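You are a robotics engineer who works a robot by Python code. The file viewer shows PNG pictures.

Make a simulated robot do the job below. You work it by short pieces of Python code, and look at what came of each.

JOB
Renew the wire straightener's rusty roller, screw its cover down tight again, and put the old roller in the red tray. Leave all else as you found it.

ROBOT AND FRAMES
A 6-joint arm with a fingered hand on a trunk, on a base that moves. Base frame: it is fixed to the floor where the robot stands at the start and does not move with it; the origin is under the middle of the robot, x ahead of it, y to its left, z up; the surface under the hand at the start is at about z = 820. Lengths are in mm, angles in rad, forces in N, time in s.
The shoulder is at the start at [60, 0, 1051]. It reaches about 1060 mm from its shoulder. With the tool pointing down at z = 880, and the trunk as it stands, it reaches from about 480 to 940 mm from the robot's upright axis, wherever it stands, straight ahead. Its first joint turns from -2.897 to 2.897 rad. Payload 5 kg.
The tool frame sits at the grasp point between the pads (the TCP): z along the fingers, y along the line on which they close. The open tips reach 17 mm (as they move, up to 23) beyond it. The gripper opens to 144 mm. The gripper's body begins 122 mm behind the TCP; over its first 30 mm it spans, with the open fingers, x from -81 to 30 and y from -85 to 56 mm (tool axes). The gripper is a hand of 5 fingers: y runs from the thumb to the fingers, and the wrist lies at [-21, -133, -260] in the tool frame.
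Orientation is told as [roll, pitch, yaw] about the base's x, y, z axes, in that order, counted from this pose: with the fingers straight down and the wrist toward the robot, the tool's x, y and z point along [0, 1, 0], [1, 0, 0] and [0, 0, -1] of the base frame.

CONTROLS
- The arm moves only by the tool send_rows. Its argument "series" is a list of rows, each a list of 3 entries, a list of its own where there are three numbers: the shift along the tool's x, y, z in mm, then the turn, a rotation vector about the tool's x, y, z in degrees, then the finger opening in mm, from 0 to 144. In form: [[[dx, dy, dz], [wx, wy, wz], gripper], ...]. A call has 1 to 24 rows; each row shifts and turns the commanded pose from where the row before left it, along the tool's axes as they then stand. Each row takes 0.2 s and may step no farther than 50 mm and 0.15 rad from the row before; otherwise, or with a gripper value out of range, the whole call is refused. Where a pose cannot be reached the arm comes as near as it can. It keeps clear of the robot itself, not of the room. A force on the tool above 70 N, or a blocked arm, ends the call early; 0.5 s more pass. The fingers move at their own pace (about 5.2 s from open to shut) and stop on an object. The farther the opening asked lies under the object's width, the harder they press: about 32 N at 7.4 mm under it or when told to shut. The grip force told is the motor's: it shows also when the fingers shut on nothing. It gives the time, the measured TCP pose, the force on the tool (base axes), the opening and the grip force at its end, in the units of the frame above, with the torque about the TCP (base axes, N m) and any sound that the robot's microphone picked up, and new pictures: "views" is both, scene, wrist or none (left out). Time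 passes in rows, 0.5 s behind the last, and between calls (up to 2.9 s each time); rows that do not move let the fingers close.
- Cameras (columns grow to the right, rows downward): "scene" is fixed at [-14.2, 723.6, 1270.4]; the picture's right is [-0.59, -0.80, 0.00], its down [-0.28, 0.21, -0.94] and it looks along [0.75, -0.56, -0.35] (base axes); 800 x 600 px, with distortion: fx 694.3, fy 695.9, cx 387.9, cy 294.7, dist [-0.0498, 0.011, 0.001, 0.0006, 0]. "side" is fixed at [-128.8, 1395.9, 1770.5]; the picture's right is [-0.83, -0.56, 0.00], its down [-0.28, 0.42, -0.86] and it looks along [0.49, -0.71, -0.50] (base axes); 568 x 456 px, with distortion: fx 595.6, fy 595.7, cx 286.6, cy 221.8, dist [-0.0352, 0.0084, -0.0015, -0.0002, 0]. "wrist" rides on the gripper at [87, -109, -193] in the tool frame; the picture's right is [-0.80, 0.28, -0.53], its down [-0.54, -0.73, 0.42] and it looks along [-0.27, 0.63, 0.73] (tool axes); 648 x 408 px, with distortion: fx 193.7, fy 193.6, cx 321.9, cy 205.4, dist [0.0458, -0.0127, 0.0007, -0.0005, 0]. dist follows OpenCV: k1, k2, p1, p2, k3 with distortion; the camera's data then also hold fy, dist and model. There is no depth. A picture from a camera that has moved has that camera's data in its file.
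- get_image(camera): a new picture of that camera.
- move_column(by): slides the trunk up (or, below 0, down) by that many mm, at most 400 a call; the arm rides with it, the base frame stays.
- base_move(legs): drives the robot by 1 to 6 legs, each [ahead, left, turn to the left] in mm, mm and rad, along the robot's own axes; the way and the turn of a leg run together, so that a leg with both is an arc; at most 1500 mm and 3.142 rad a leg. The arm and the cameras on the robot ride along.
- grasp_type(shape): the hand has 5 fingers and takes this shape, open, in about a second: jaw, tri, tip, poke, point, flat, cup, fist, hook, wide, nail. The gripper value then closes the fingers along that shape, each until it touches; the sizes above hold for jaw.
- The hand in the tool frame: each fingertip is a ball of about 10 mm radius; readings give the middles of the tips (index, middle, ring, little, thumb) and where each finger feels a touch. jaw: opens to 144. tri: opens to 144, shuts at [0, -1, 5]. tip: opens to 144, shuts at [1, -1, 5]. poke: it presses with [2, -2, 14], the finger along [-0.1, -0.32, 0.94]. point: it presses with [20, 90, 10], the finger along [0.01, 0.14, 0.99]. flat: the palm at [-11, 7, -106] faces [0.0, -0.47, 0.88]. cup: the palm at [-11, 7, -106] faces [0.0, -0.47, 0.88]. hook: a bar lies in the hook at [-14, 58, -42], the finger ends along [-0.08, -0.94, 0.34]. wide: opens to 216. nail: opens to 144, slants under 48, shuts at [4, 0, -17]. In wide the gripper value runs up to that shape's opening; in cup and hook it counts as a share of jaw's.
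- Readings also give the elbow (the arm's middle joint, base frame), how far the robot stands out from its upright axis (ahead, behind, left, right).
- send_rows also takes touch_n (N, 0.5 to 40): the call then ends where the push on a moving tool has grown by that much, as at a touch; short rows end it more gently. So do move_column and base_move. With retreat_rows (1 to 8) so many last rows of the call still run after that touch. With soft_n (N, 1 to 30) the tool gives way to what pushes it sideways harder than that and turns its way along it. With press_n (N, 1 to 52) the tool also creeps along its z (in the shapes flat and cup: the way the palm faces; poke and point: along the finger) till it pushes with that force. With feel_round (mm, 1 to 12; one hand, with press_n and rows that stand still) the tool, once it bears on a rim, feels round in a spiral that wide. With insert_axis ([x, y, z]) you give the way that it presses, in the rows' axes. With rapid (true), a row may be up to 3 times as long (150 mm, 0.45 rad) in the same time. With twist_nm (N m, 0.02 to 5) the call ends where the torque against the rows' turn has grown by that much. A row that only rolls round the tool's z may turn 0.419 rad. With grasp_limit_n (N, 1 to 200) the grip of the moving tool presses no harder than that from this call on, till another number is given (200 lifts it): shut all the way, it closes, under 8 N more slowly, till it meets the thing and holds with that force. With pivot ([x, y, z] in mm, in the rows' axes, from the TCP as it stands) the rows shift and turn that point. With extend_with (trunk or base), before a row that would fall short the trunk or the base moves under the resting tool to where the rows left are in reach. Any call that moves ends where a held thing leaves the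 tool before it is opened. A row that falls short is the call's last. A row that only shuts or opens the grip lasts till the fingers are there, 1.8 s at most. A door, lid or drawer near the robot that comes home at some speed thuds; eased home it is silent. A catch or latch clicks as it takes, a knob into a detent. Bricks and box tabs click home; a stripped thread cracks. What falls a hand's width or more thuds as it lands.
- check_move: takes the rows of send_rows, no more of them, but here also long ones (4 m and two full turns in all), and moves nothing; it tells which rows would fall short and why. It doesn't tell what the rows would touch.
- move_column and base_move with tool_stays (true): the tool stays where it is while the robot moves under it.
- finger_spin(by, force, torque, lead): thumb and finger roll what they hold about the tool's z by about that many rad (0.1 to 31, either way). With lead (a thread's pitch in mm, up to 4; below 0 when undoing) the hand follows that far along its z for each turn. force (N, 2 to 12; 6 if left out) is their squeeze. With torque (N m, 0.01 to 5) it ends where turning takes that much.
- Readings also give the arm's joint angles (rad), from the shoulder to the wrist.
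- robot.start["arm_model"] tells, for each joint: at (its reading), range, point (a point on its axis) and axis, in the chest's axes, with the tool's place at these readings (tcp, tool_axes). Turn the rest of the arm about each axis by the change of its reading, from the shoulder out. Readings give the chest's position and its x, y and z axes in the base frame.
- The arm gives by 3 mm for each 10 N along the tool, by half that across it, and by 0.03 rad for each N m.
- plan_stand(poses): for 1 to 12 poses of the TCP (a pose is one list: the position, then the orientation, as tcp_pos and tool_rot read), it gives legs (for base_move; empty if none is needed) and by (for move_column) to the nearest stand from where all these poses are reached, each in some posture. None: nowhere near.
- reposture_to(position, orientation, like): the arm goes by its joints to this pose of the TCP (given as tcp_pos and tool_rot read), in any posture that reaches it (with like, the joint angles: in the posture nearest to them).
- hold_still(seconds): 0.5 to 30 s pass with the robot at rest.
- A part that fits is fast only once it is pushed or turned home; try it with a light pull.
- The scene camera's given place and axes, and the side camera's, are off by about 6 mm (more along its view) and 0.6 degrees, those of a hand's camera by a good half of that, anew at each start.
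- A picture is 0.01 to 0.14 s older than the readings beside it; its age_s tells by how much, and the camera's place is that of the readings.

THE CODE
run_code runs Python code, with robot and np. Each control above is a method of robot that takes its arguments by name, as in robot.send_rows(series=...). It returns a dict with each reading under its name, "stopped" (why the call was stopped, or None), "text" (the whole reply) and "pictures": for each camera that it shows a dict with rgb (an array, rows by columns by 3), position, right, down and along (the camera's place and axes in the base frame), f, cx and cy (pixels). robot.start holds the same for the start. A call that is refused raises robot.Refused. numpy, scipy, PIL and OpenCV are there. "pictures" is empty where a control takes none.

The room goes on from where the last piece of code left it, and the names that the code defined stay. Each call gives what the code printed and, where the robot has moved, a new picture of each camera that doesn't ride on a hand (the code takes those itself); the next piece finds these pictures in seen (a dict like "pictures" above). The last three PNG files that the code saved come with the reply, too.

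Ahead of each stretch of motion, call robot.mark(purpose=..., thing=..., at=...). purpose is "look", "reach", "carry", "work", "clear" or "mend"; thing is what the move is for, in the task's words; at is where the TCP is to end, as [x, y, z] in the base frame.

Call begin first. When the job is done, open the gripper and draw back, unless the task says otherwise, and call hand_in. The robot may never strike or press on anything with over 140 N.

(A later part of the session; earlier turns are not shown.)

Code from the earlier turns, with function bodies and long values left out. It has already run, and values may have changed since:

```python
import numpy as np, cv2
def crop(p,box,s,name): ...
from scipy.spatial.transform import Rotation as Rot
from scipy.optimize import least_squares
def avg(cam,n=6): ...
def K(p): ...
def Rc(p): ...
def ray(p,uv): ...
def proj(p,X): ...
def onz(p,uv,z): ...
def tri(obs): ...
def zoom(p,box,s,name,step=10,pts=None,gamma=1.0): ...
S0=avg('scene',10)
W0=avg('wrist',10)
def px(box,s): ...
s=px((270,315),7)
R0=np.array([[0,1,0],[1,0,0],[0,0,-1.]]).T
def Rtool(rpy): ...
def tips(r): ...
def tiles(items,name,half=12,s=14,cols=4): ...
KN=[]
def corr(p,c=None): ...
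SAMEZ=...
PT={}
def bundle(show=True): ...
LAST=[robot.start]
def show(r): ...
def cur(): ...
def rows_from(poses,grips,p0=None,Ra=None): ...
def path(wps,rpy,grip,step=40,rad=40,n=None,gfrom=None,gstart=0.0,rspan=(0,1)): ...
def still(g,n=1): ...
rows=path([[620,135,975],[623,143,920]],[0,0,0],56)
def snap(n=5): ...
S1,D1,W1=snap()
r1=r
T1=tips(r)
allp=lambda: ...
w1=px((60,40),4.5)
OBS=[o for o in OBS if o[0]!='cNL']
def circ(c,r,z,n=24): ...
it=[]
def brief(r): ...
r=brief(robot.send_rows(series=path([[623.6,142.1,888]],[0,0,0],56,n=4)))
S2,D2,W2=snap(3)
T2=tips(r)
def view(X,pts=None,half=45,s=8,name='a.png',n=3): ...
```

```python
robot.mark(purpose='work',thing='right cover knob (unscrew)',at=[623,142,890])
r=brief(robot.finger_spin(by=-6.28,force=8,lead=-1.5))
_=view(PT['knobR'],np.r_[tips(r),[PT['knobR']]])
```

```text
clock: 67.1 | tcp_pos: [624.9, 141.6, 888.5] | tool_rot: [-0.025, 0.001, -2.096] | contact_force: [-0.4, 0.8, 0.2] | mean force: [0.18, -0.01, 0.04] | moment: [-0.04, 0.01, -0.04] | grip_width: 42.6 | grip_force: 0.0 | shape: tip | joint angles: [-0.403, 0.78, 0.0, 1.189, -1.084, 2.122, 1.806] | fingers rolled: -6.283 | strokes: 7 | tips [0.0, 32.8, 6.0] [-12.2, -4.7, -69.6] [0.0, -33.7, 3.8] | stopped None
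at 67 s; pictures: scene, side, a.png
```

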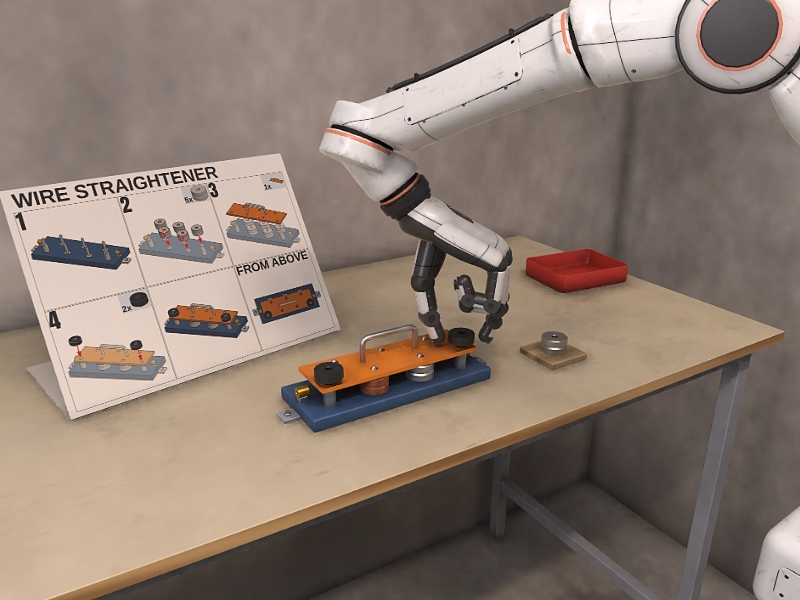

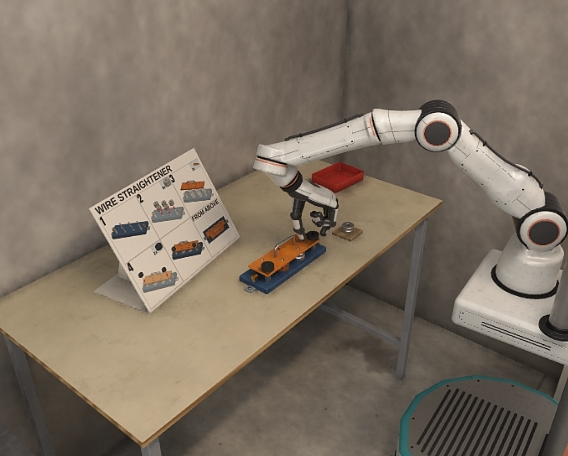

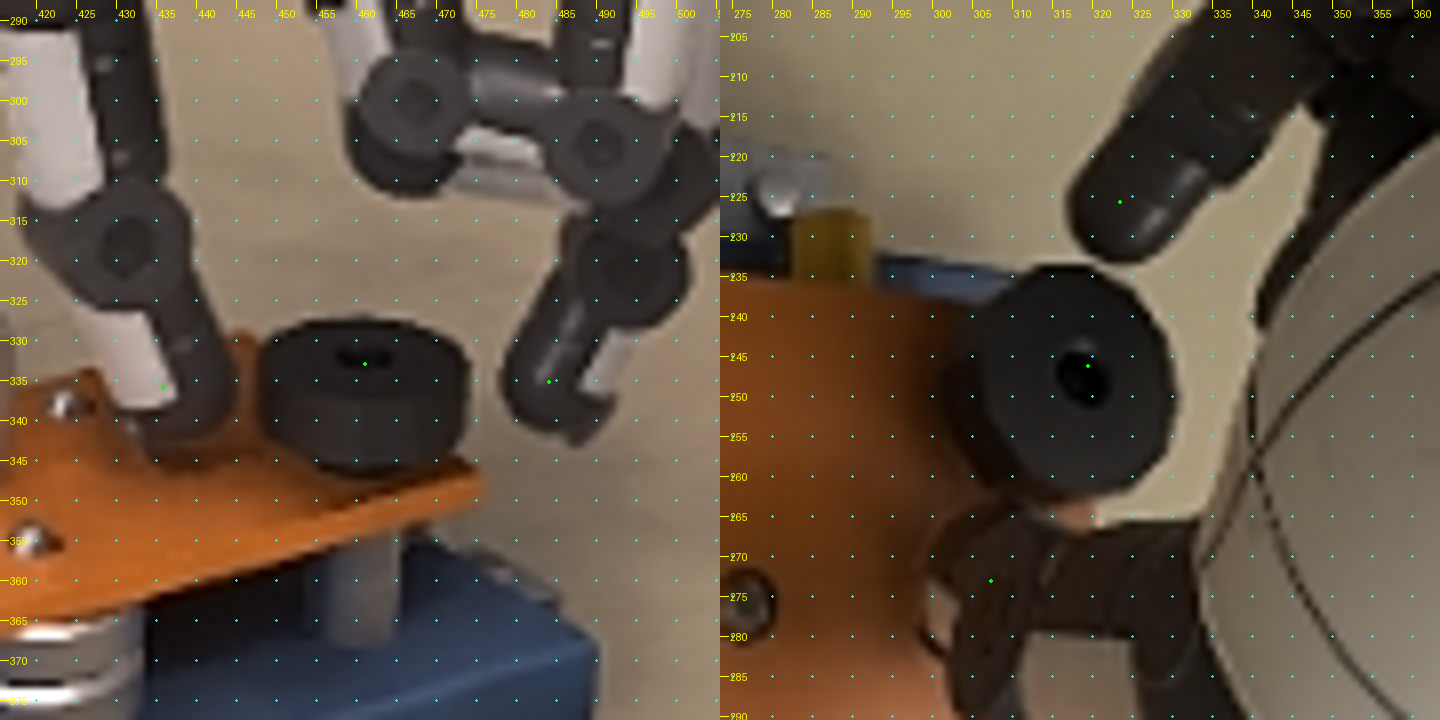

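```python
import time
print(r['text'])
S3,D3,W3=snap(8)
def edge_v(p,u0,u1,v0,v1):
    a=p['rgb'][v0:v1,u0:u1,1].astype(float).mean(1)
    return a.round(0)
print(edge_v(S0,457,465,323,334));print(edge_v(S2,457,465,323,334));print(edge_v(S3,457,465,323,334))
def topedge(p,u,v,hw=4,ch=1,rng=6):
    a=p['rgb'][v-rng:v+rng,u-hw:u+hw+1,ch].astype(float).mean(1); hi=a[:2].mean(); lo=np.median(a[-3:]); th=(hi+lo)/2
    i=np.argmax(a<th); return v-rng+i-1+(a[i-1]-th)/(a[i-1]-a[i])
print([topedge(p,461,327,rng=4) for p in (S0,S1,S2,S3)])
print(proj(corr(S0),[PT['knobR'],PT['knobR']+[0,0,1]]))
AM=robot.start['arm_model']
def fk(q):
    p=np.array(AM['tcp'],float);R=np.array(AM['tool_axes'],float).T
    for i in [6,5,4,3,1,0]:
        a=np.array(AM['axis'][i]);a=a/np.linalg.norm(a);c=np.array(AM['point'][i]);Q=Rot.from_rotvec(a*(q[i]-AM['at'][i])).as_matrix()
        p=c+Q@(p-c);R=Q@R
    return p,R
def ik(p,R,q0,chest=(0,0,1050)):
    idx=[0,1,3,4,5,6]
    def f(x):
        q=np.zeros(7);q[idx]=x;a,B=fk(q);return np.r_[a+chest-p,300*Rot.from_matrix(B@R.T).as_rotvec()]
    s_=least_squares(f,np.array(q0)[idx]);q=np.zeros(7);q[idx]=s_.x;return q,np.abs(s_.fun).max()
print(fk(r['joint angles'])[0]+r['chest position'])
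for kn in ['knobR','knobL']:
  q=r['joint angles']
  for yaw in np.arange(-2.1,2.2,.3):
    q,e=ik(PT[kn],Rtool([0,0,yaw]),q);print(kn,round(yaw,1),q.round(2),round(e,1))
```

```text
clock: 67.1
tcp_pos: [624.9, 141.6, 888.5]
tool_rot: [-0.025, 0.001, -2.096]
contact_force: [-0.4, 0.8, 0.2]
mean force: [0.18, -0.01, 0.04]
moment: [-0.04, 0.01, -0.04]
grip_width: 42.6
grip_force: 0.0
shape: tip
fingertips: [[0.0, 32.8, 6.0], [-12.2, -4.7, -69.6], [-35.2, -9.1, -78.3], [-51.5, -10.6, -89.1], [0.0, -33.7, 3.8]]
joint angles: [-0.403, 0.78, 0.0, 1.189, -1.084, 2.122, 1.806]
elbow: [315.6, 108.4, 1275.1]
trunk travel left (down, up): [-460.0, 130.0]
robot x, y, heading: [-3.2, -1.0, -0.0]
stands out: [786.0, 319.0, 329.0, 319.0]
chest position: [1.4, 1.1, 1049.8]
chest axes: [[1.0, 0.0, -0.0014], [0.0, 1.0, -0.0011], [0.0014, 0.0011, 1.0]]
fingers rolled: -6.283
strokes: 7
[144. 149. 148. 148. 159. 126.  33.  44.  47.  64.  28.]
[118. 120. 120. 118. 129. 101.  18.  28.  31.  45.  20.]
[118. 121. 121. 126. 104.  20.  30.  32.  27.  15.  15.]
[np.float64(328.35815402038503), np.float64(328.3468335787923), np.float64(328.35186375321337), np.float64(327.37950310559006)]
[[461.0974159  333.02677281]
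 [461.12484177 332.34639579]]
[623.70504839 141.90004843 890.09564045]
knobR -2.1 [-0.41  0.78  0.    1.2  -1.08  2.1   1.85] 0.0
knobR -1.8 [-0.45  0.68  0.    1.36 -1.08  1.87  1.78] 0.0
knobR -1.5 [-0.47  0.58  0.    1.53 -1.09  1.63  1.71] 0.0
knobR -1.2 [-0.48  0.48  0.    1.69 -1.1   1.38  1.64] 0.0
knobR -0.9 [-0.47  0.38  0.    1.83 -1.11  1.12  1.56] 0.0
knobR -0.6 [-0.42  0.3   0.    1.95 -1.11  0.85  1.44] 0.0
knobR -0.3 [-0.36  0.24  0.    2.04 -1.04  0.57  1.23] 0.0
knobR 0.0 [-0.27  0.21  0.    2.08 -0.71  0.32  0.75] 0.0
knobR 0.3 [-0.18  0.22  0.    2.07  0.25  0.26 -0.47] 0.0
knobR 0.6 [-0.11  0.26  0.    2.01  0.69  0.47 -1.3 ] 0.0
knobR 0.9 [-0.05  0.33  0.    1.91  0.68  0.73 -1.69] 0.0
knobR 1.2 [-0.02  0.42  0.    1.78  0.56  1.   -1.98] 0.0
knobR 1.5 [-0.01  0.52  0.    1.62  0.4   1.27 -2.23] 0.0
knobR 1.8 [-0.03  0.62  0.    1.46  0.22  1.52 -2.49] 0.0
knobR 2.1 [-0.06  0.72  0.    1.29  0.02  1.78 -2.75] 0.0
knobL -2.1 [-0.64  1.26  0.    0.33 -1.85  3.14  1.09] 9.9
knobL -1.8 [-0.68  1.22  0.    0.41 -1.56  2.69  1.26] 0.0
knobL -1.5 [-0.71  0.99  0.    0.83 -1.25  2.14  1.5 ] 0.0
knobL -1.2 [-0.73  0.84  0.    1.1  -1.16  1.79  1.51] 0.0
knobL -0.9 [-0.73  0.71  0.    1.31 -1.11  1.48  1.47] 0.0
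knobL -0.6 [-0.72  0.6   0.    1.49 -1.08  1.19  1.4 ] 0.0
knobL -0.3 [-0.68  0.52  0.    1.63 -1.03  0.9   1.27] 0.0
knobL 0.0 [-0.62  0.46  0.    1.72 -0.91  0.62  1.03] 0.0
knobL 0.3 [-0.55  0.43  0.    1.77 -0.55  0.4   0.52] 0.0
knobL 0.6 [-0.48  0.44  0.    1.75  0.15  0.37 -0.42] 0.0
knobL 0.9 [-0.41  0.48  0.    1.68  0.52  0.56 -1.15] 0.0
knobL 1.2 [-0.36  0.56  0.    1.57  0.55  0.82 -1.57] 0.0
knobL 1.5 [-0.34  0.66  0.    1.41  0.45  1.11 -1.88] 0.0
knobL 1.8 [-0.33  0.77  0.    1.21  0.3   1.41 -2.15] 0.0
knobL 2.1 [-0.34  0.91  0.    0.97  0.11  1.72 -2.43] 0.0
at 67 s; pictures: none, as the robot has not moved
```

```python
t0=time.time()
robot.mark(purpose='work',thing='right cover knob (unscrew)',at=[623,142,893])
r=brief(robot.finger_spin(by=-25,force=8,lead=-1.5)); print(time.time()-t0)
S4,D4,W4=view(PT['knobR'],np.r_[tips(r),[PT['knobR']]])
```

```text
clock: 132.5 | tcp_pos: [625.5, 144.4, 891.5] | tool_rot: [-0.014, 0.026, -0.339] | contact_force: [0.0, 1.0, 0.5] | mean force: [-0.05, 0.0, -0.45] | moment: [0.0, -0.01, 0.01] | grip_width: 40.4 | grip_force: 0.0 | shape: tip | joint angles: [-0.367, 0.251, 0.0, 2.0, -0.988, 0.642, 1.182] | fingers rolled: -10.123 | strokes: 7 | tips [0.2, 30.1, 5.2] [-11.7, -2.9, -72.4] [0.1, -32.4, 4.6] | stopped None
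50.77521586418152
at 133 s; pictures: scene, side, a.png
```

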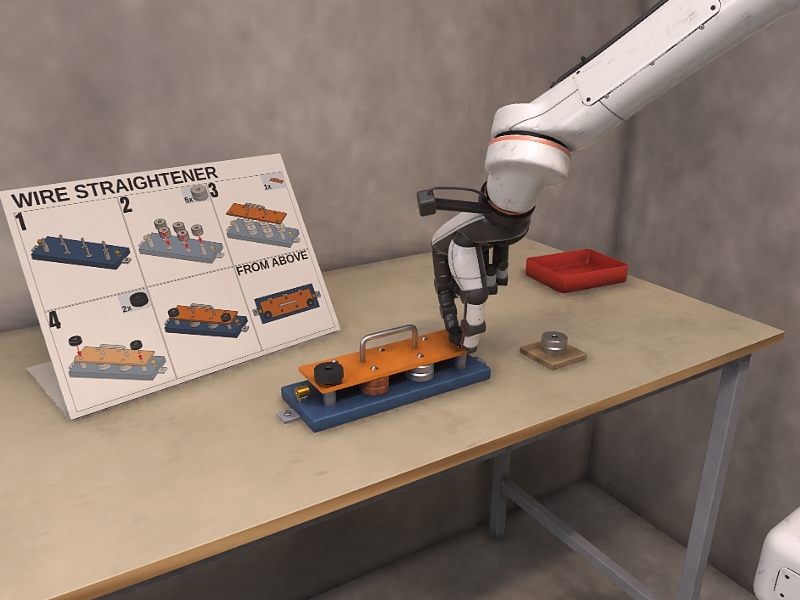

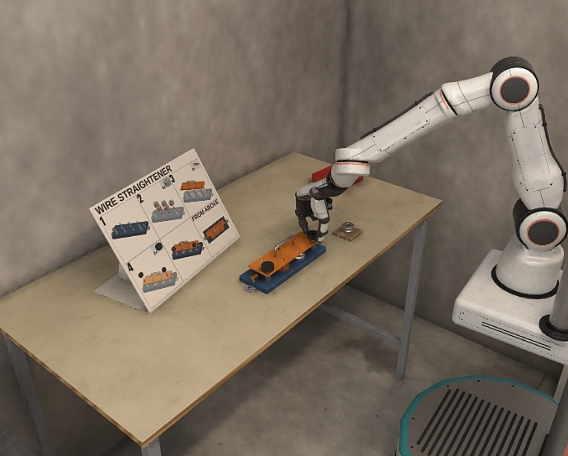

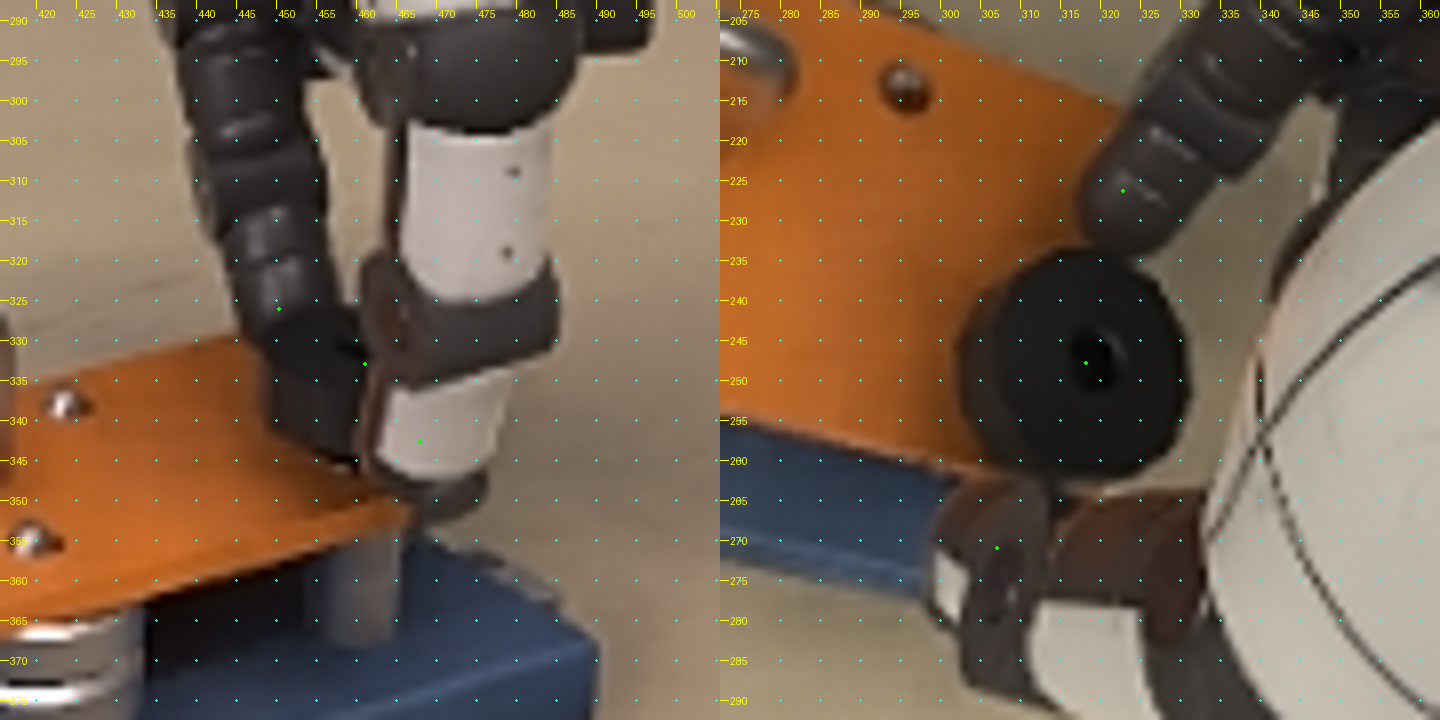

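```python
def wind(p,yaw,grip,maxstep=0.14):
    p0,Ra=cur(); Rb=Rtool([0,0,yaw]); ang=np.linalg.norm(Rot.from_matrix(Ra.T@Rb).as_rotvec())
    n=int(min(24,max(2,np.ceil(ang/maxstep*1.34))))
    return path([p],[0,0,yaw],grip,n=n)
KR=PT['knobR'].copy();KL=PT['knobL'].copy()
r=brief(robot.send_rows(series=wind([KR[0],KR[1],891],-2.0,44)))
r=brief(robot.finger_spin(by=-25,force=8,lead=-1.5))
S4,D4,W4=view(PT['knobR'],np.r_[tips(r),[PT['knobR']]])
```

```text
clock: 136.2 | tcp_pos: [621.7, 141.9, 890.4] | tool_rot: [0.001, 0.0, -2.0] | contact_force: [-0.1, 0.4, 0.5] | moment: [0.02, 0.01, -0.01] | grip_width: 44.5 | grip_force: 0.0 | shape: tip | joint angles: [-0.424, 0.733, 0.0, 1.267, -1.082, 2.025, 1.826] | joints allow a turn about the tool's z of: [1.571, -1.92] | tips [0.8, 31.7, 6.2] [-13.1, -4.5, -67.1] [1.0, -33.6, 3.8] | stopped None
clock: 197.9 | tcp_pos: [623.2, 143.6, 899.7] | tool_rot: [-0.017, 0.01, -0.426] | contact_force: [-0.4, -0.2, -0.1] | moment: [-0.02, -0.02, -0.02] | grip_width: 29.5 | grip_force: 8.1 | shape: tip | touch: [[0.2, 17.9, 6.3], -, -, -, [-0.8, -16.9, 4.0]] | joint angles: [-0.393, 0.248, 0.0, 1.984, -1.037, 0.731, 1.255] | fingers rolled: -9.948 | strokes: 7 | stopped: it has come off its thread and is still held | tips [0.0, 25.2, 7.1] [-12.0, -2.4, -83.9] [-0.3, -26.5, 4.5] | stopped it has come off its thread and is still held
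at 198 s; pictures: scene, side, a.png
```

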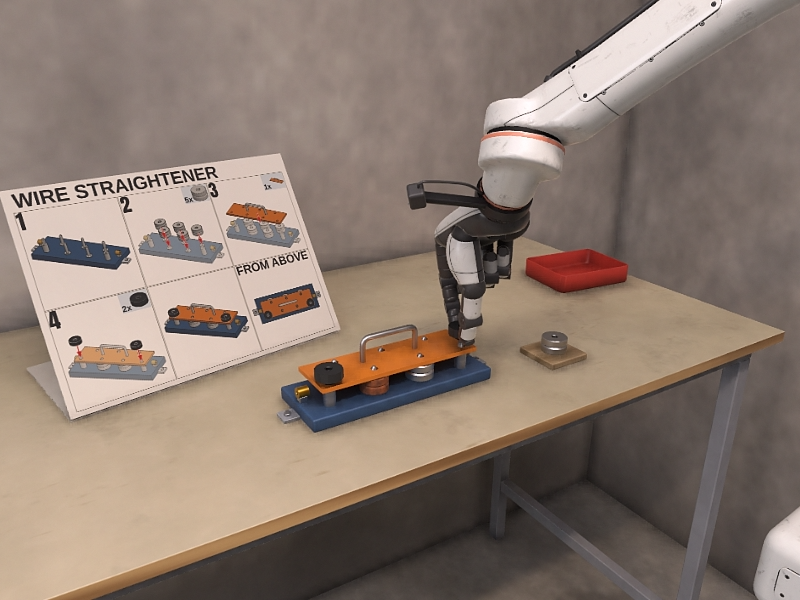

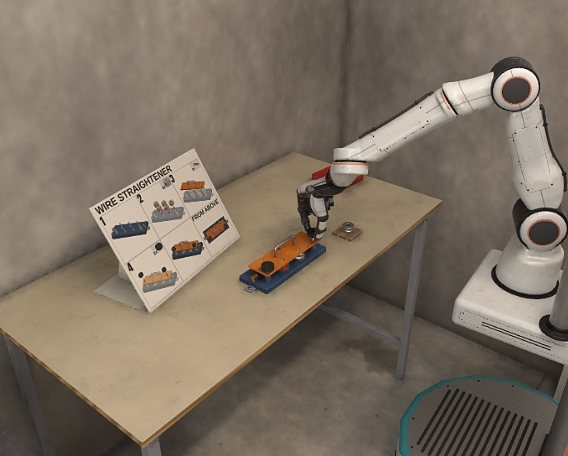

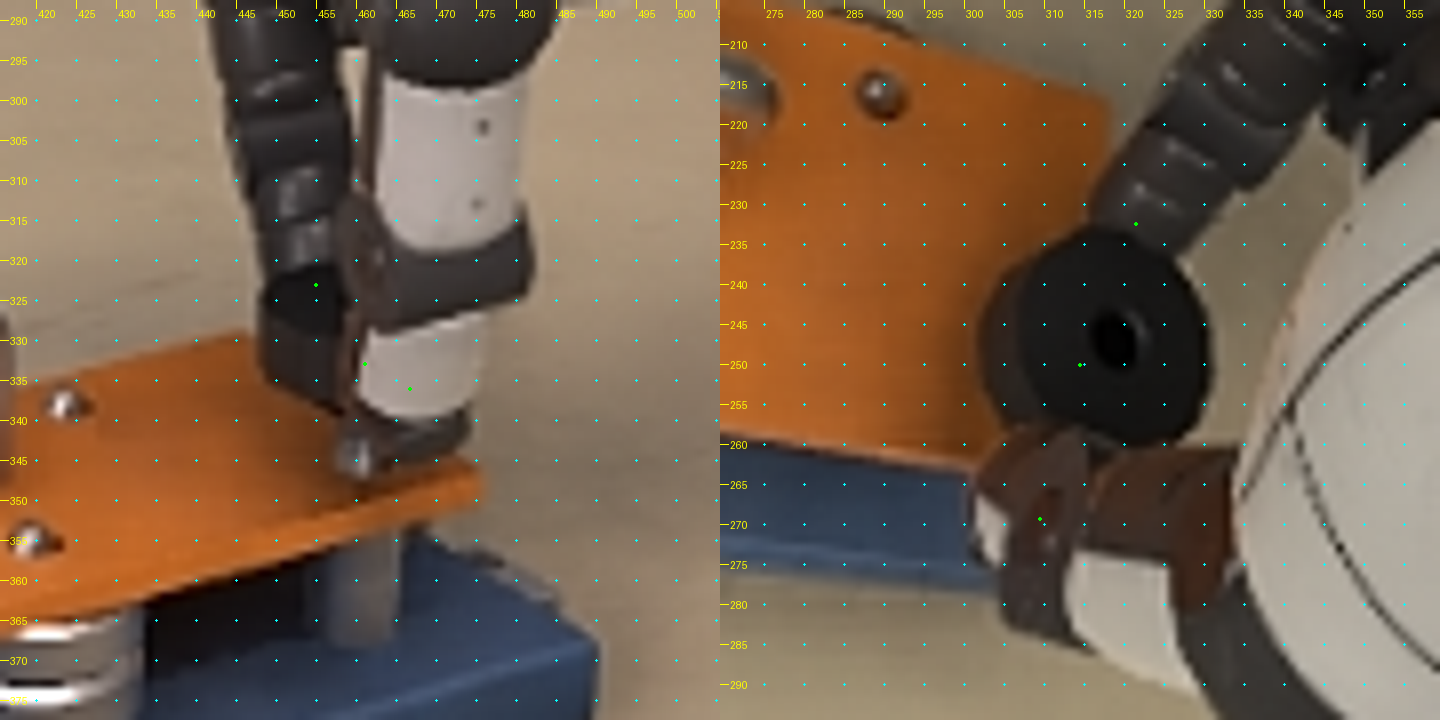

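```python
RoffR=r
p0,Ra=cur()
robot.mark(purpose='carry',thing='right cover knob',at=[555,72,839])
def path2(wps,rpy,grip,speeds,rad=30,rspan=(0,1),gfrom=None,gstart=0):
    """path with per-row step limited by distance from the ends: speeds=(start step, max step, end step)"""
    p0,Ra=cur(); W=[p0]+[np.array(w,float) for w in wps]
    pts=[W[0]]
    for i in range(1,len(W)-1):
        a,b,c=W[i-1],W[i],W[i+1]; rr=rad[i-1] if hasattr(rad,'__len__') else rad
        la=np.linalg.norm(a-b);lc=np.linalg.norm(c-b)
        ra=min(rr,la*.5);rc=min(rr,lc*.5)
        A=b+(a-b)/la*ra;Cc=b+(c-b)/lc*rc
        for t in np.linspace(0,1,15): pts.append((1-t)**2*A+2*t*(1-t)*b+t*t*Cc)
    pts.append(W[-1]);pts=np.array(pts)
    sl=np.r_[0,np.cumsum(np.linalg.norm(np.diff(pts,axis=0),axis=1))];L=sl[-1]
    v0,vm,v1=speeds; ss=np.linspace(0,L,600); v=np.minimum(vm,np.minimum(v0+.45*ss,v1+.45*(L-ss)))
    tt=np.r_[0,np.cumsum(np.diff(ss)/v[1:])]
    Rb=Ra if rpy is None else Rtool(rpy); rv=Rot.from_matrix(Ra.T@Rb).as_rotvec()
    n=int(np.ceil(tt[-1]))
    while True:
        n=min(n,24)
        u=np.interp(np.arange(1,n+1)/n*tt[-1],tt,ss)/L
        f=np.clip((u-rspan[0])/(rspan[1]-rspan[0]),0,1)
        if n>=24 or np.diff(np.r_[0,f]).max()*np.linalg.norm(rv)<.145: break
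        n+=1
    poses=[(np.array([np.interp(x*L,sl,pts[:,k]) for k in range(3)]),Ra@Rot.from_rotvec(rv*ff).as_matrix()) for x,ff in zip(u,f)]
    return rows_from(poses,[grip if (gfrom is None or x>=gstart) else gfrom for x in u])
rows=path2([p0+[0,0,28],[560,78,915],[555,72,847]],None,15,(3,30,4),rad=[14,35])
print(len(rows))
r=brief(robot.send_rows(series=rows,grasp_limit_n=8))
S5,D5,W5=view(r['tcp_pos'],tips(r))
zoom(S5,(430,310,500,380),14,'b.png',pts=proj(corr(S5),[[KR[0],KR[1],z] for z in (870,875,880,885,890)]))
```

```text
12
clock: 200.8 | tcp_pos: [554.2, 70.5, 848.5] | tool_rot: [-0.017, 0.01, -0.426] | contact_force: [0.0, 0.0, -0.8] | moment: [0.02, -0.01, -0.02] | grip_width: 29.5 | grip_force: 8.2 | shape: tip | touch: [[0.8, 17.6, 5.3], -, -, -, [0.2, -16.8, 4.5]] | joint angles: [-0.288, 0.134, 0.0, 2.297, -1.26, 0.527, 1.548] | joints allow a turn about the tool's z of: [3.142, -0.349] | tips [0.0, 25.2, 7.1] [-12.0, -2.4, -83.9] [-0.3, -26.5, 4.5] | stopped None
at 201 s; pictures: scene, side, a.png, b.png
```

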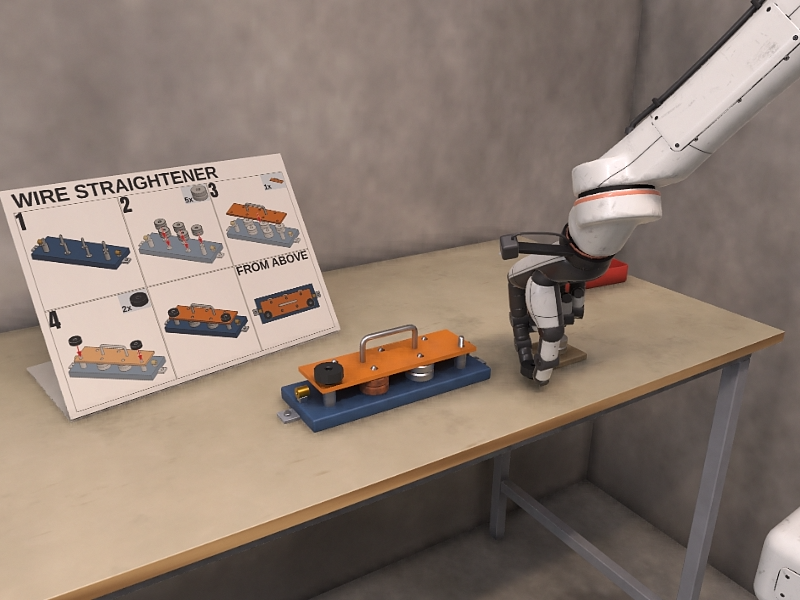

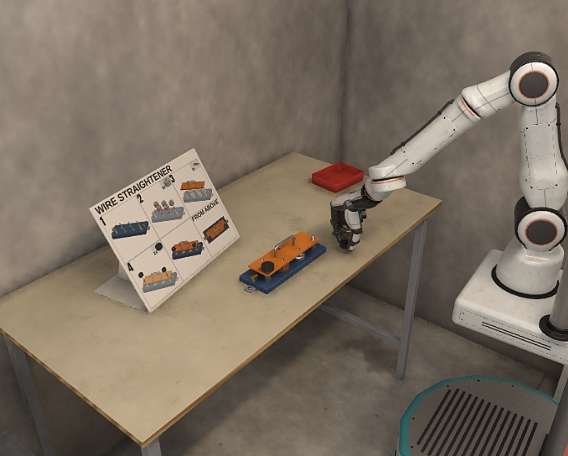

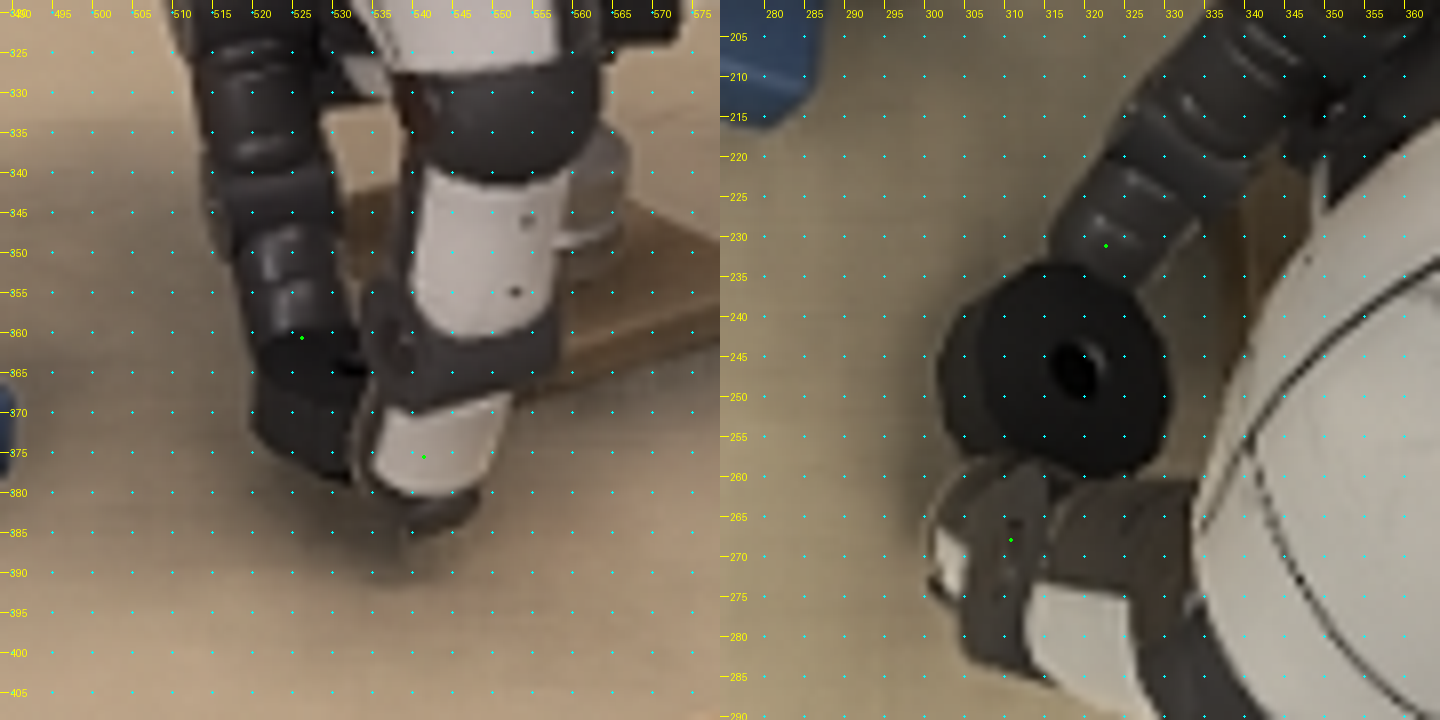

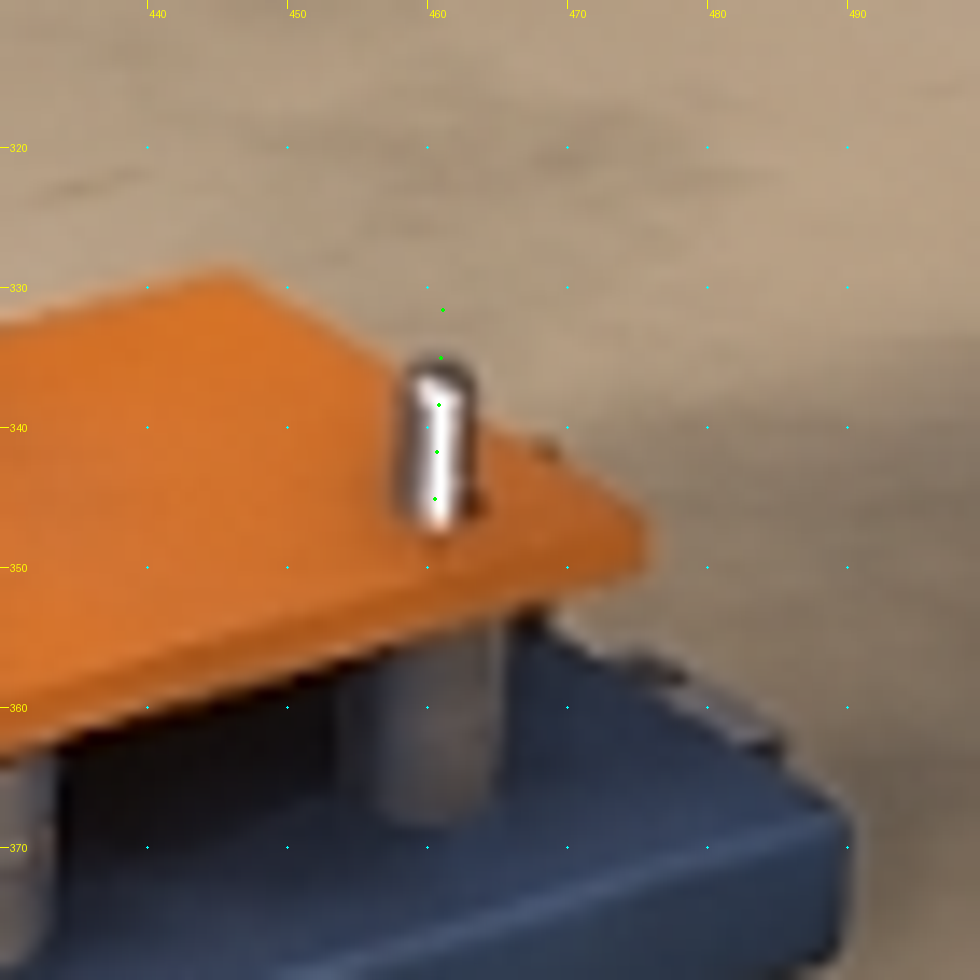

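```python
for rr,W in [(robot.start,W0),(r1,W1),(RoffR,W4),(r,W5)]:
    Rt=Rtool(rr['tool_rot']); print((Rt.T@(W['position']-rr['tcp_pos'])).round(2), np.degrees(Rot.from_matrix((Rc(W)@Rt)@(Rc(W0)@Rtool(robot.start['tool_rot'])).T).as_rotvec()).round(2))
def line(dv,grip,n):
    p0,Ra=cur(); return [[(Ra.T@np.array(dv,float)/n).round(3).tolist(),[0,0,0],float(grip)] for i in range(n)]
r=brief(robot.send_rows(series=line([0,0,-13],15,9),touch_n=2.5,views='wrist'))
W=r['pictures']['wrist'];Rt=Rtool(r['tool_rot']); print((Rt.T@(W['position']-r['tcp_pos'])).round(2))
S6,D6,W6=view(r['tcp_pos'],tips(r)); print(W['position'],W6['position'])
```

```text
[  88.01 -108.71 -194.21] [0. 0. 0.]
[  87.81 -109.61 -194.31] [ 0.11 -0.    0.08]
[  87.61 -107.52 -193.65] [-0.09 -0.05  0.18]
[  87.38 -109.04 -191.83] [-0.16  0.02  0.12]
clock: 203.0 | tcp_pos: [554.8, 72.1, 840.0] | tool_rot: [-0.017, 0.01, -0.426] | contact_force: [0.7, 0.7, 0.4] | moment: [0.0, 0.01, 0.01] | grip_width: 29.9 | grip_force: 8.7 | shape: tip | touch: [[-0.2, 17.7, 5.1], -, -, -, [-0.3, -16.5, 5.0]] | joint angles: [-0.288, 0.154, 0.0, 2.302, -1.304, 0.517, 1.604] | joints allow a turn about the tool's z of: [3.142, -0.349] | stopped in row 9: the force on the tool changed by as much as was asked; the commanded pose now lies on the row's line, as far along as the tool got | tips [0.0, 25.2, 7.1] [-12.0, -2.4, -83.9] [-0.3, -26.5, 4.5] | stopped stopped in row 9: the force on the tool changed by as much as was asked; the commanded pose now lies on the row's line, as far along as the tool got
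[  85.78 -108.2  -192.11]
[ 494.8  197.1 1031.7] [ 494.8  197.1 1031.7]
at 203 s; pictures: scene, side, a.png
```

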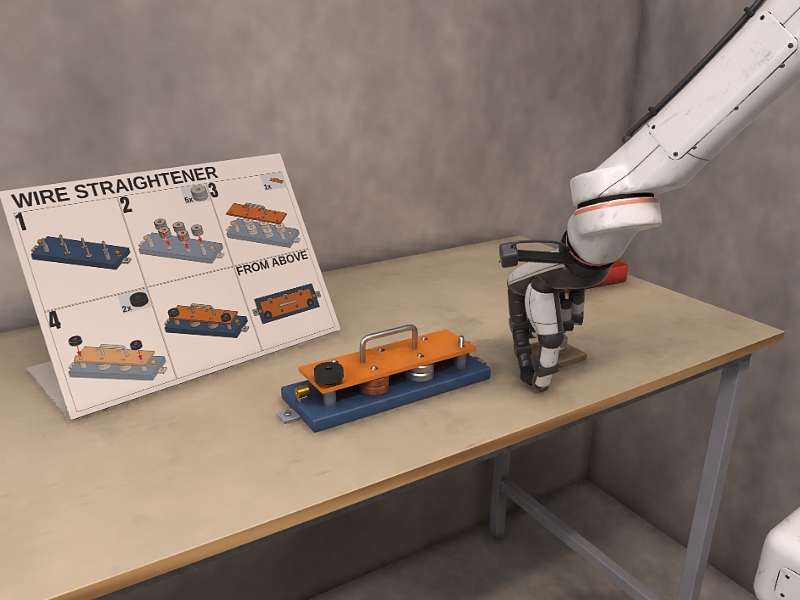

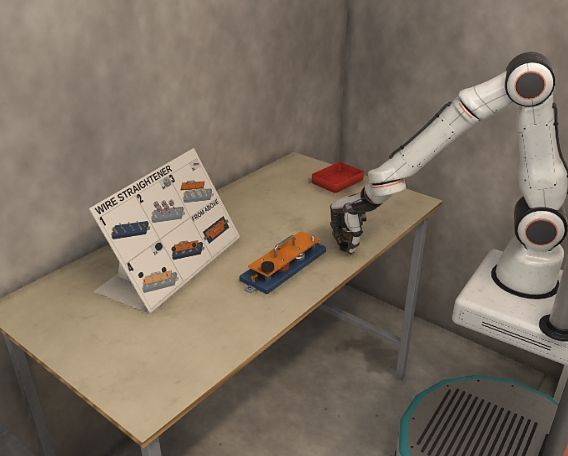

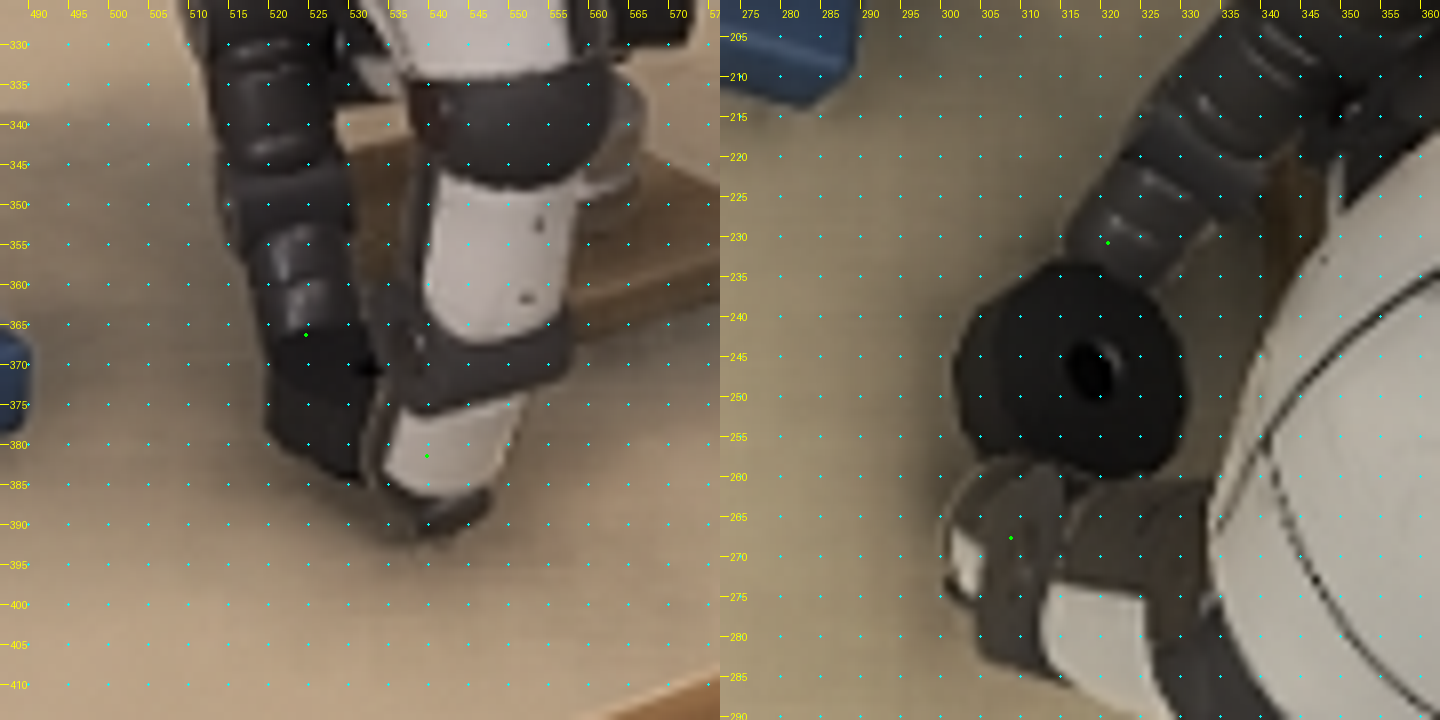

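```python
print(W5['position'],W6['position'])
OFFS=[];ROTS=[]
def addoff(rr,W):
    Rt=Rtool(rr['tool_rot']); OFFS.append(Rt.T@(W['position']-rr['tcp_pos'])); ROTS.append(Rc(W)@Rt)
for rr,W in [(robot.start,W0),(r1,W1),(RoffR,W4),(r,W6)]: addoff(rr,W)
OFFS.append(np.array([87.38,-109.04,-191.83]))
POSE=[None]
def campose(W):
    M=Rot.from_matrix(np.array(ROTS)).mean().as_matrix(); Rt=Rc(W).T@M
    return W['position']-Rt@np.mean(OFFS,0),Rt
def rpy(R): return Rot.from_matrix(R@R0.T).as_euler('xyz')
def cur(): return POSE[0]
def brief(r):
    LAST[0]=r
    W=r['pictures']['wrist'] if 'wrist' in r.get('pictures',{}) else robot.get_image(camera='wrist')['pictures']['wrist']
    addoff(r,W); POSE[0]=campose(W)
    skip=('elbow','trunk','robot x','stands','chest','fingertips')
    print(' | '.join(l for l in r['text'].split('\n') if not l.startswith(skip)), '| tips',r['fingertips'][0],r['fingertips'][1],r['fingertips'][4],'\n  POSE',POSE[0][0].round(1),rpy(POSE[0][1]).round(3))
    return r
def tips(r): return cur()[0]+np.array(r['fingertips'])@cur()[1].T
POSE[0]=campose(W6); print(campose(W4)[0],campose(W5)[0],campose(W6)[0],campose(W1)[0],campose(W2)[0],campose(W3)[0])
putR=POSE[0]; offR=campose(W4)
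robot.mark(purpose='clear',thing='right cover knob',at=putR[0].round(0).tolist())
r=brief(robot.send_rows(series=still(45)))
p0,_=cur()
robot.mark(purpose='reach',thing='left cover knob',at=[640,341,889])
rows=path2([p0+[0,0,105],[KL[0]-8,KL[1]+5,955],[KL[0],KL[1],915]],[0,0,-1.5],45,(8,40,6),rad=[60,40],rspan=(.08,.9))
print(len(rows),robot.check_move(series=rows)['text'])
r=brief(robot.send_rows(series=rows))
S7,D7,W7=view(KL+[0,0,10],np.r_[tips(r),[KL]])
zoom(S7,(500,340,580,410),10,'b.png')
```

```text
[ 494.1  197.3 1039.9] [ 494.8  197.1 1031.7]
[624.60251267 143.36986669 900.23169612] [554.42867682  70.95619218 847.14559541] [554.78311408  70.25309247 839.16829979] [622.32099389 144.18290035 922.76014072] [622.28252638 140.94302252 888.12215561] [624.22210665 142.39006124 888.25257534]
clock: 204.5 | tcp_pos: [554.8, 72.1, 839.8] | tool_rot: [-0.017, 0.01, -0.426] | contact_force: [0.1, 0.6, 0.1] | mean force: [0.02, 0.09, 0.23] | moment: [0.0, -0.01, -0.04] | grip_width: 45.3 | grip_force: 0.1 | shape: tip | joint angles: [-0.288, 0.154, 0.0, 2.302, -1.304, 0.517, 1.604] | joints allow a turn about the tool's z of: [3.142, -0.349] | tips [0.2, 33.0, 6.7] [-13.3, -5.4, -70.0] [-0.2, -33.8, 3.6] 
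  POSE [554.8  70.5 839.2] [-0.017  0.009 -0.426]
15 every row is in reach
fingertips at the last pose, as now bent (base frame): [[642.0, 309.0, 909.0], [626.0, 346.0, 986.0], [604.0, 348.0, 996.0], [586.0, 349.0, 1006.0], [637.0, 376.0, 911.0]]
clock: 208.1 | tcp_pos: [638.3, 343.1, 915.9] | tool_rot: [0.001, 0.003, -1.497] | contact_force: [-0.4, -0.4, 0.4] | moment: [0.01, -0.01, 0.0] | grip_width: 45.3 | grip_force: 0.1 | shape: tip | joint angles: [-0.712, 0.953, 0.0, 0.826, -1.281, 2.185, 1.449] | joints allow a turn about the tool's z of: [0.175, -1.745] | tips [0.2, 33.0, 6.7] [-12.0, -5.0, -67.2] [-0.2, -33.8, 3.6] 
  POSE [638.4 341.9 916.9] [ 0.003  0.    -1.497]
at 208 s; pictures: scene, side, a.png, b.png
```

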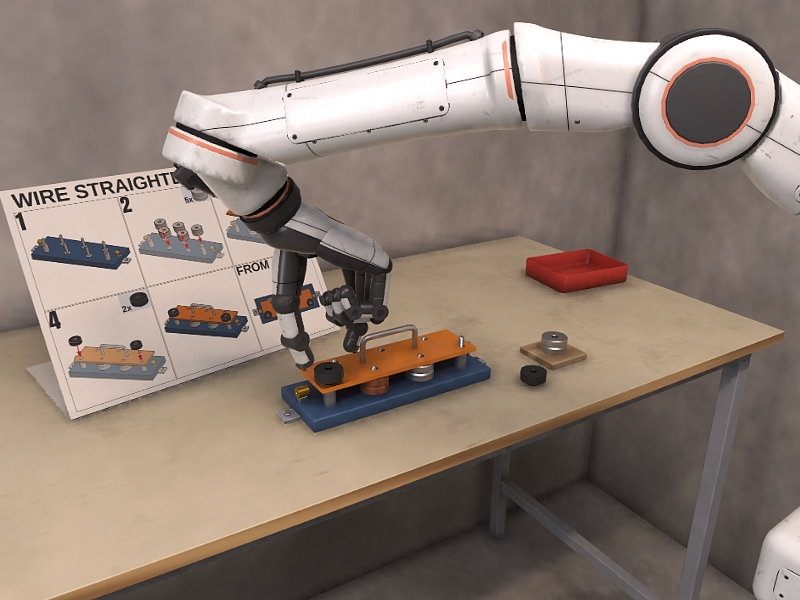

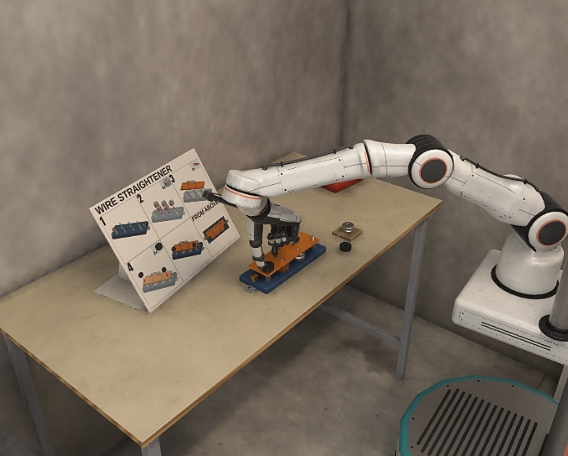

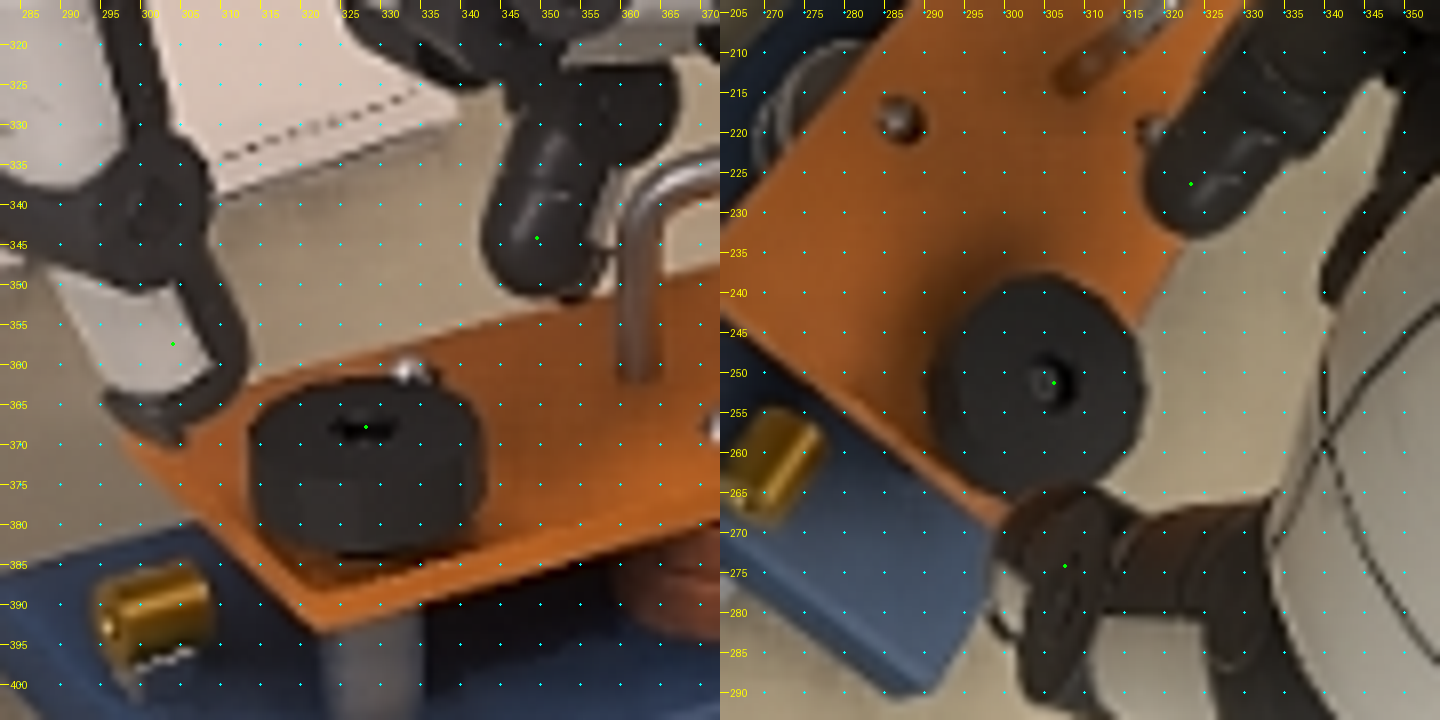

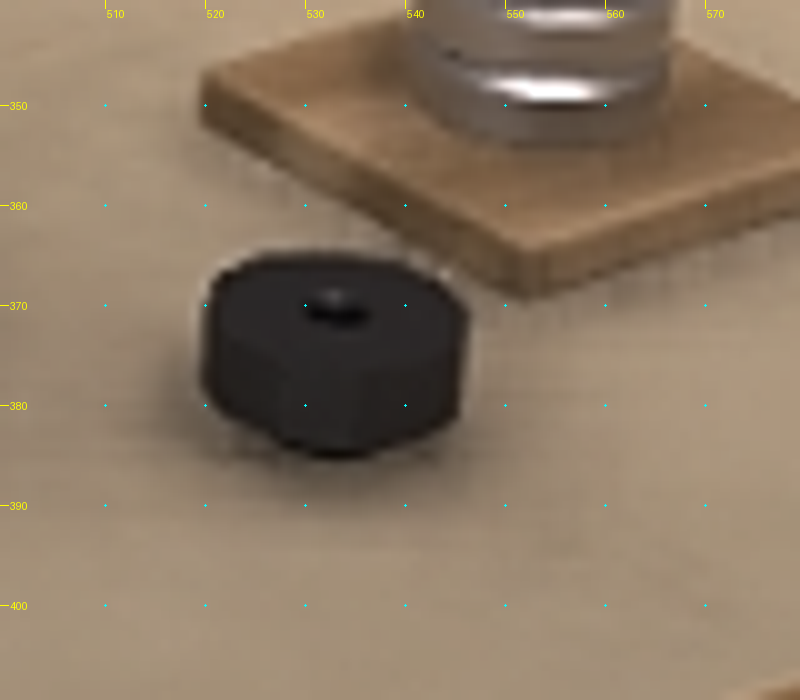

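```python
VAR=[0.25]
def integrate(rows,p,R):
    for d_,w_,g in rows:
        p=p+R@np.array(d_,float);R=R@Rot.from_rotvec(np.radians(w_)).as_matrix()
    return p,R
def brief(r,pred=None,q=0.1):
    LAST[0]=r
    W=r['pictures']['wrist'] if 'wrist' in r.get('pictures',{}) else robot.get_image(camera='wrist')['pictures']['wrist']
    addoff(r,W); pc,Rcam=campose(W)
    m=(pc+np.array(r['tcp_pos']))/2; Rm=Rot.from_matrix(np.array([Rcam,Rtool(r['tool_rot'])])).mean().as_matrix(); v=0.33
    if pred is not None and np.linalg.norm(pred[0]-m)<3:
        pv=VAR[0]+q;k=pv/(pv+v); est=pred[0]+k*(m-pred[0]);VAR[0]=(1-k)*pv
        Rm=Rot.from_matrix(np.array([pred[1],Rm])).mean(weights=[1-k,k]).as_matrix()
    else: est=m;VAR[0]=v
    POSE[0]=(est,Rm)
    skip=('elbow','trunk','robot x','stands','chest','fingertips')
    print(' | '.join(l for l in r['text'].split('\n') if not l.startswith(skip)), '| tips',r['fingertips'][0],r['fingertips'][1],r['fingertips'][4],'\n  meas',m.round(1),'POSE',POSE[0][0].round(1),rpy(POSE[0][1]).round(3))
    return r
def go(rows,**kw):
    pred=integrate(rows,*cur()); L=np.linalg.norm(pred[0]-cur()[0])
    r=robot.send_rows(series=rows,**kw)
    ok=r['stopped'] is None and not any(k in kw for k in ('press_n','soft_n','pivot'))
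    return brief(r,pred if ok else None,0.02+0.001*L)
POSE[0]=(np.array([638.9,342.0,915.9]),cur()[1])
r=go(path2([[639.9,340.7,889]],[0,0,-1.5],45,(8,12,3)))
robot.mark(purpose='work',thing='left cover knob (unscrew)',at=[640,341,892])
r=brief(robot.finger_spin(by=-31,force=8,lead=-1.5))
S8,D8,W8=view(KL,np.r_[tips(r),[KL]])
```

```text
clock: 209.2 | tcp_pos: [640.6, 338.7, 886.6] | tool_rot: [0.001, 0.001, -1.498] | contact_force: [0.0, 0.9, -1.1] | moment: [-0.01, 0.01, -0.01] | grip_width: 45.3 | grip_force: 0.0 | shape: tip | joint angles: [-0.709, 0.976, 0.0, 0.853, -1.236, 2.115, 1.513] | joints allow a turn about the tool's z of: [0.175, -1.745] | tips [0.2, 33.0, 6.7] [-12.0, -5.0, -67.2] [-0.2, -33.8, 3.6] 
  meas [640.6 339.4 887.2] POSE [640.2 340.1 888.1] [ 0.     0.    -1.499]
clock: 277.2 | tcp_pos: [640.9, 342.7, 889.2] | tool_rot: [-0.003, 0.01, -0.095] | contact_force: [0.5, -0.1, 0.3] | mean force: [-0.39, -0.16, 0.08] | moment: [0.01, 0.0, 0.03] | grip_width: 38.5 | grip_force: 0.1 | shape: tip | joint angles: [-0.639, 0.473, 0.0, 1.689, -0.942, 0.717, 1.098] | fingers rolled: -7.679 | strokes: 7 | tips [-0.3, 30.1, 5.8] [-11.9, -7.5, -70.4] [0.1, -32.3, 4.3] 
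  meas [640.7 342.6 888.4] POSE [640.7 342.6 888.4] [-0.003  0.011 -0.095]
at 277 s; pictures: scene, side, a.png
```

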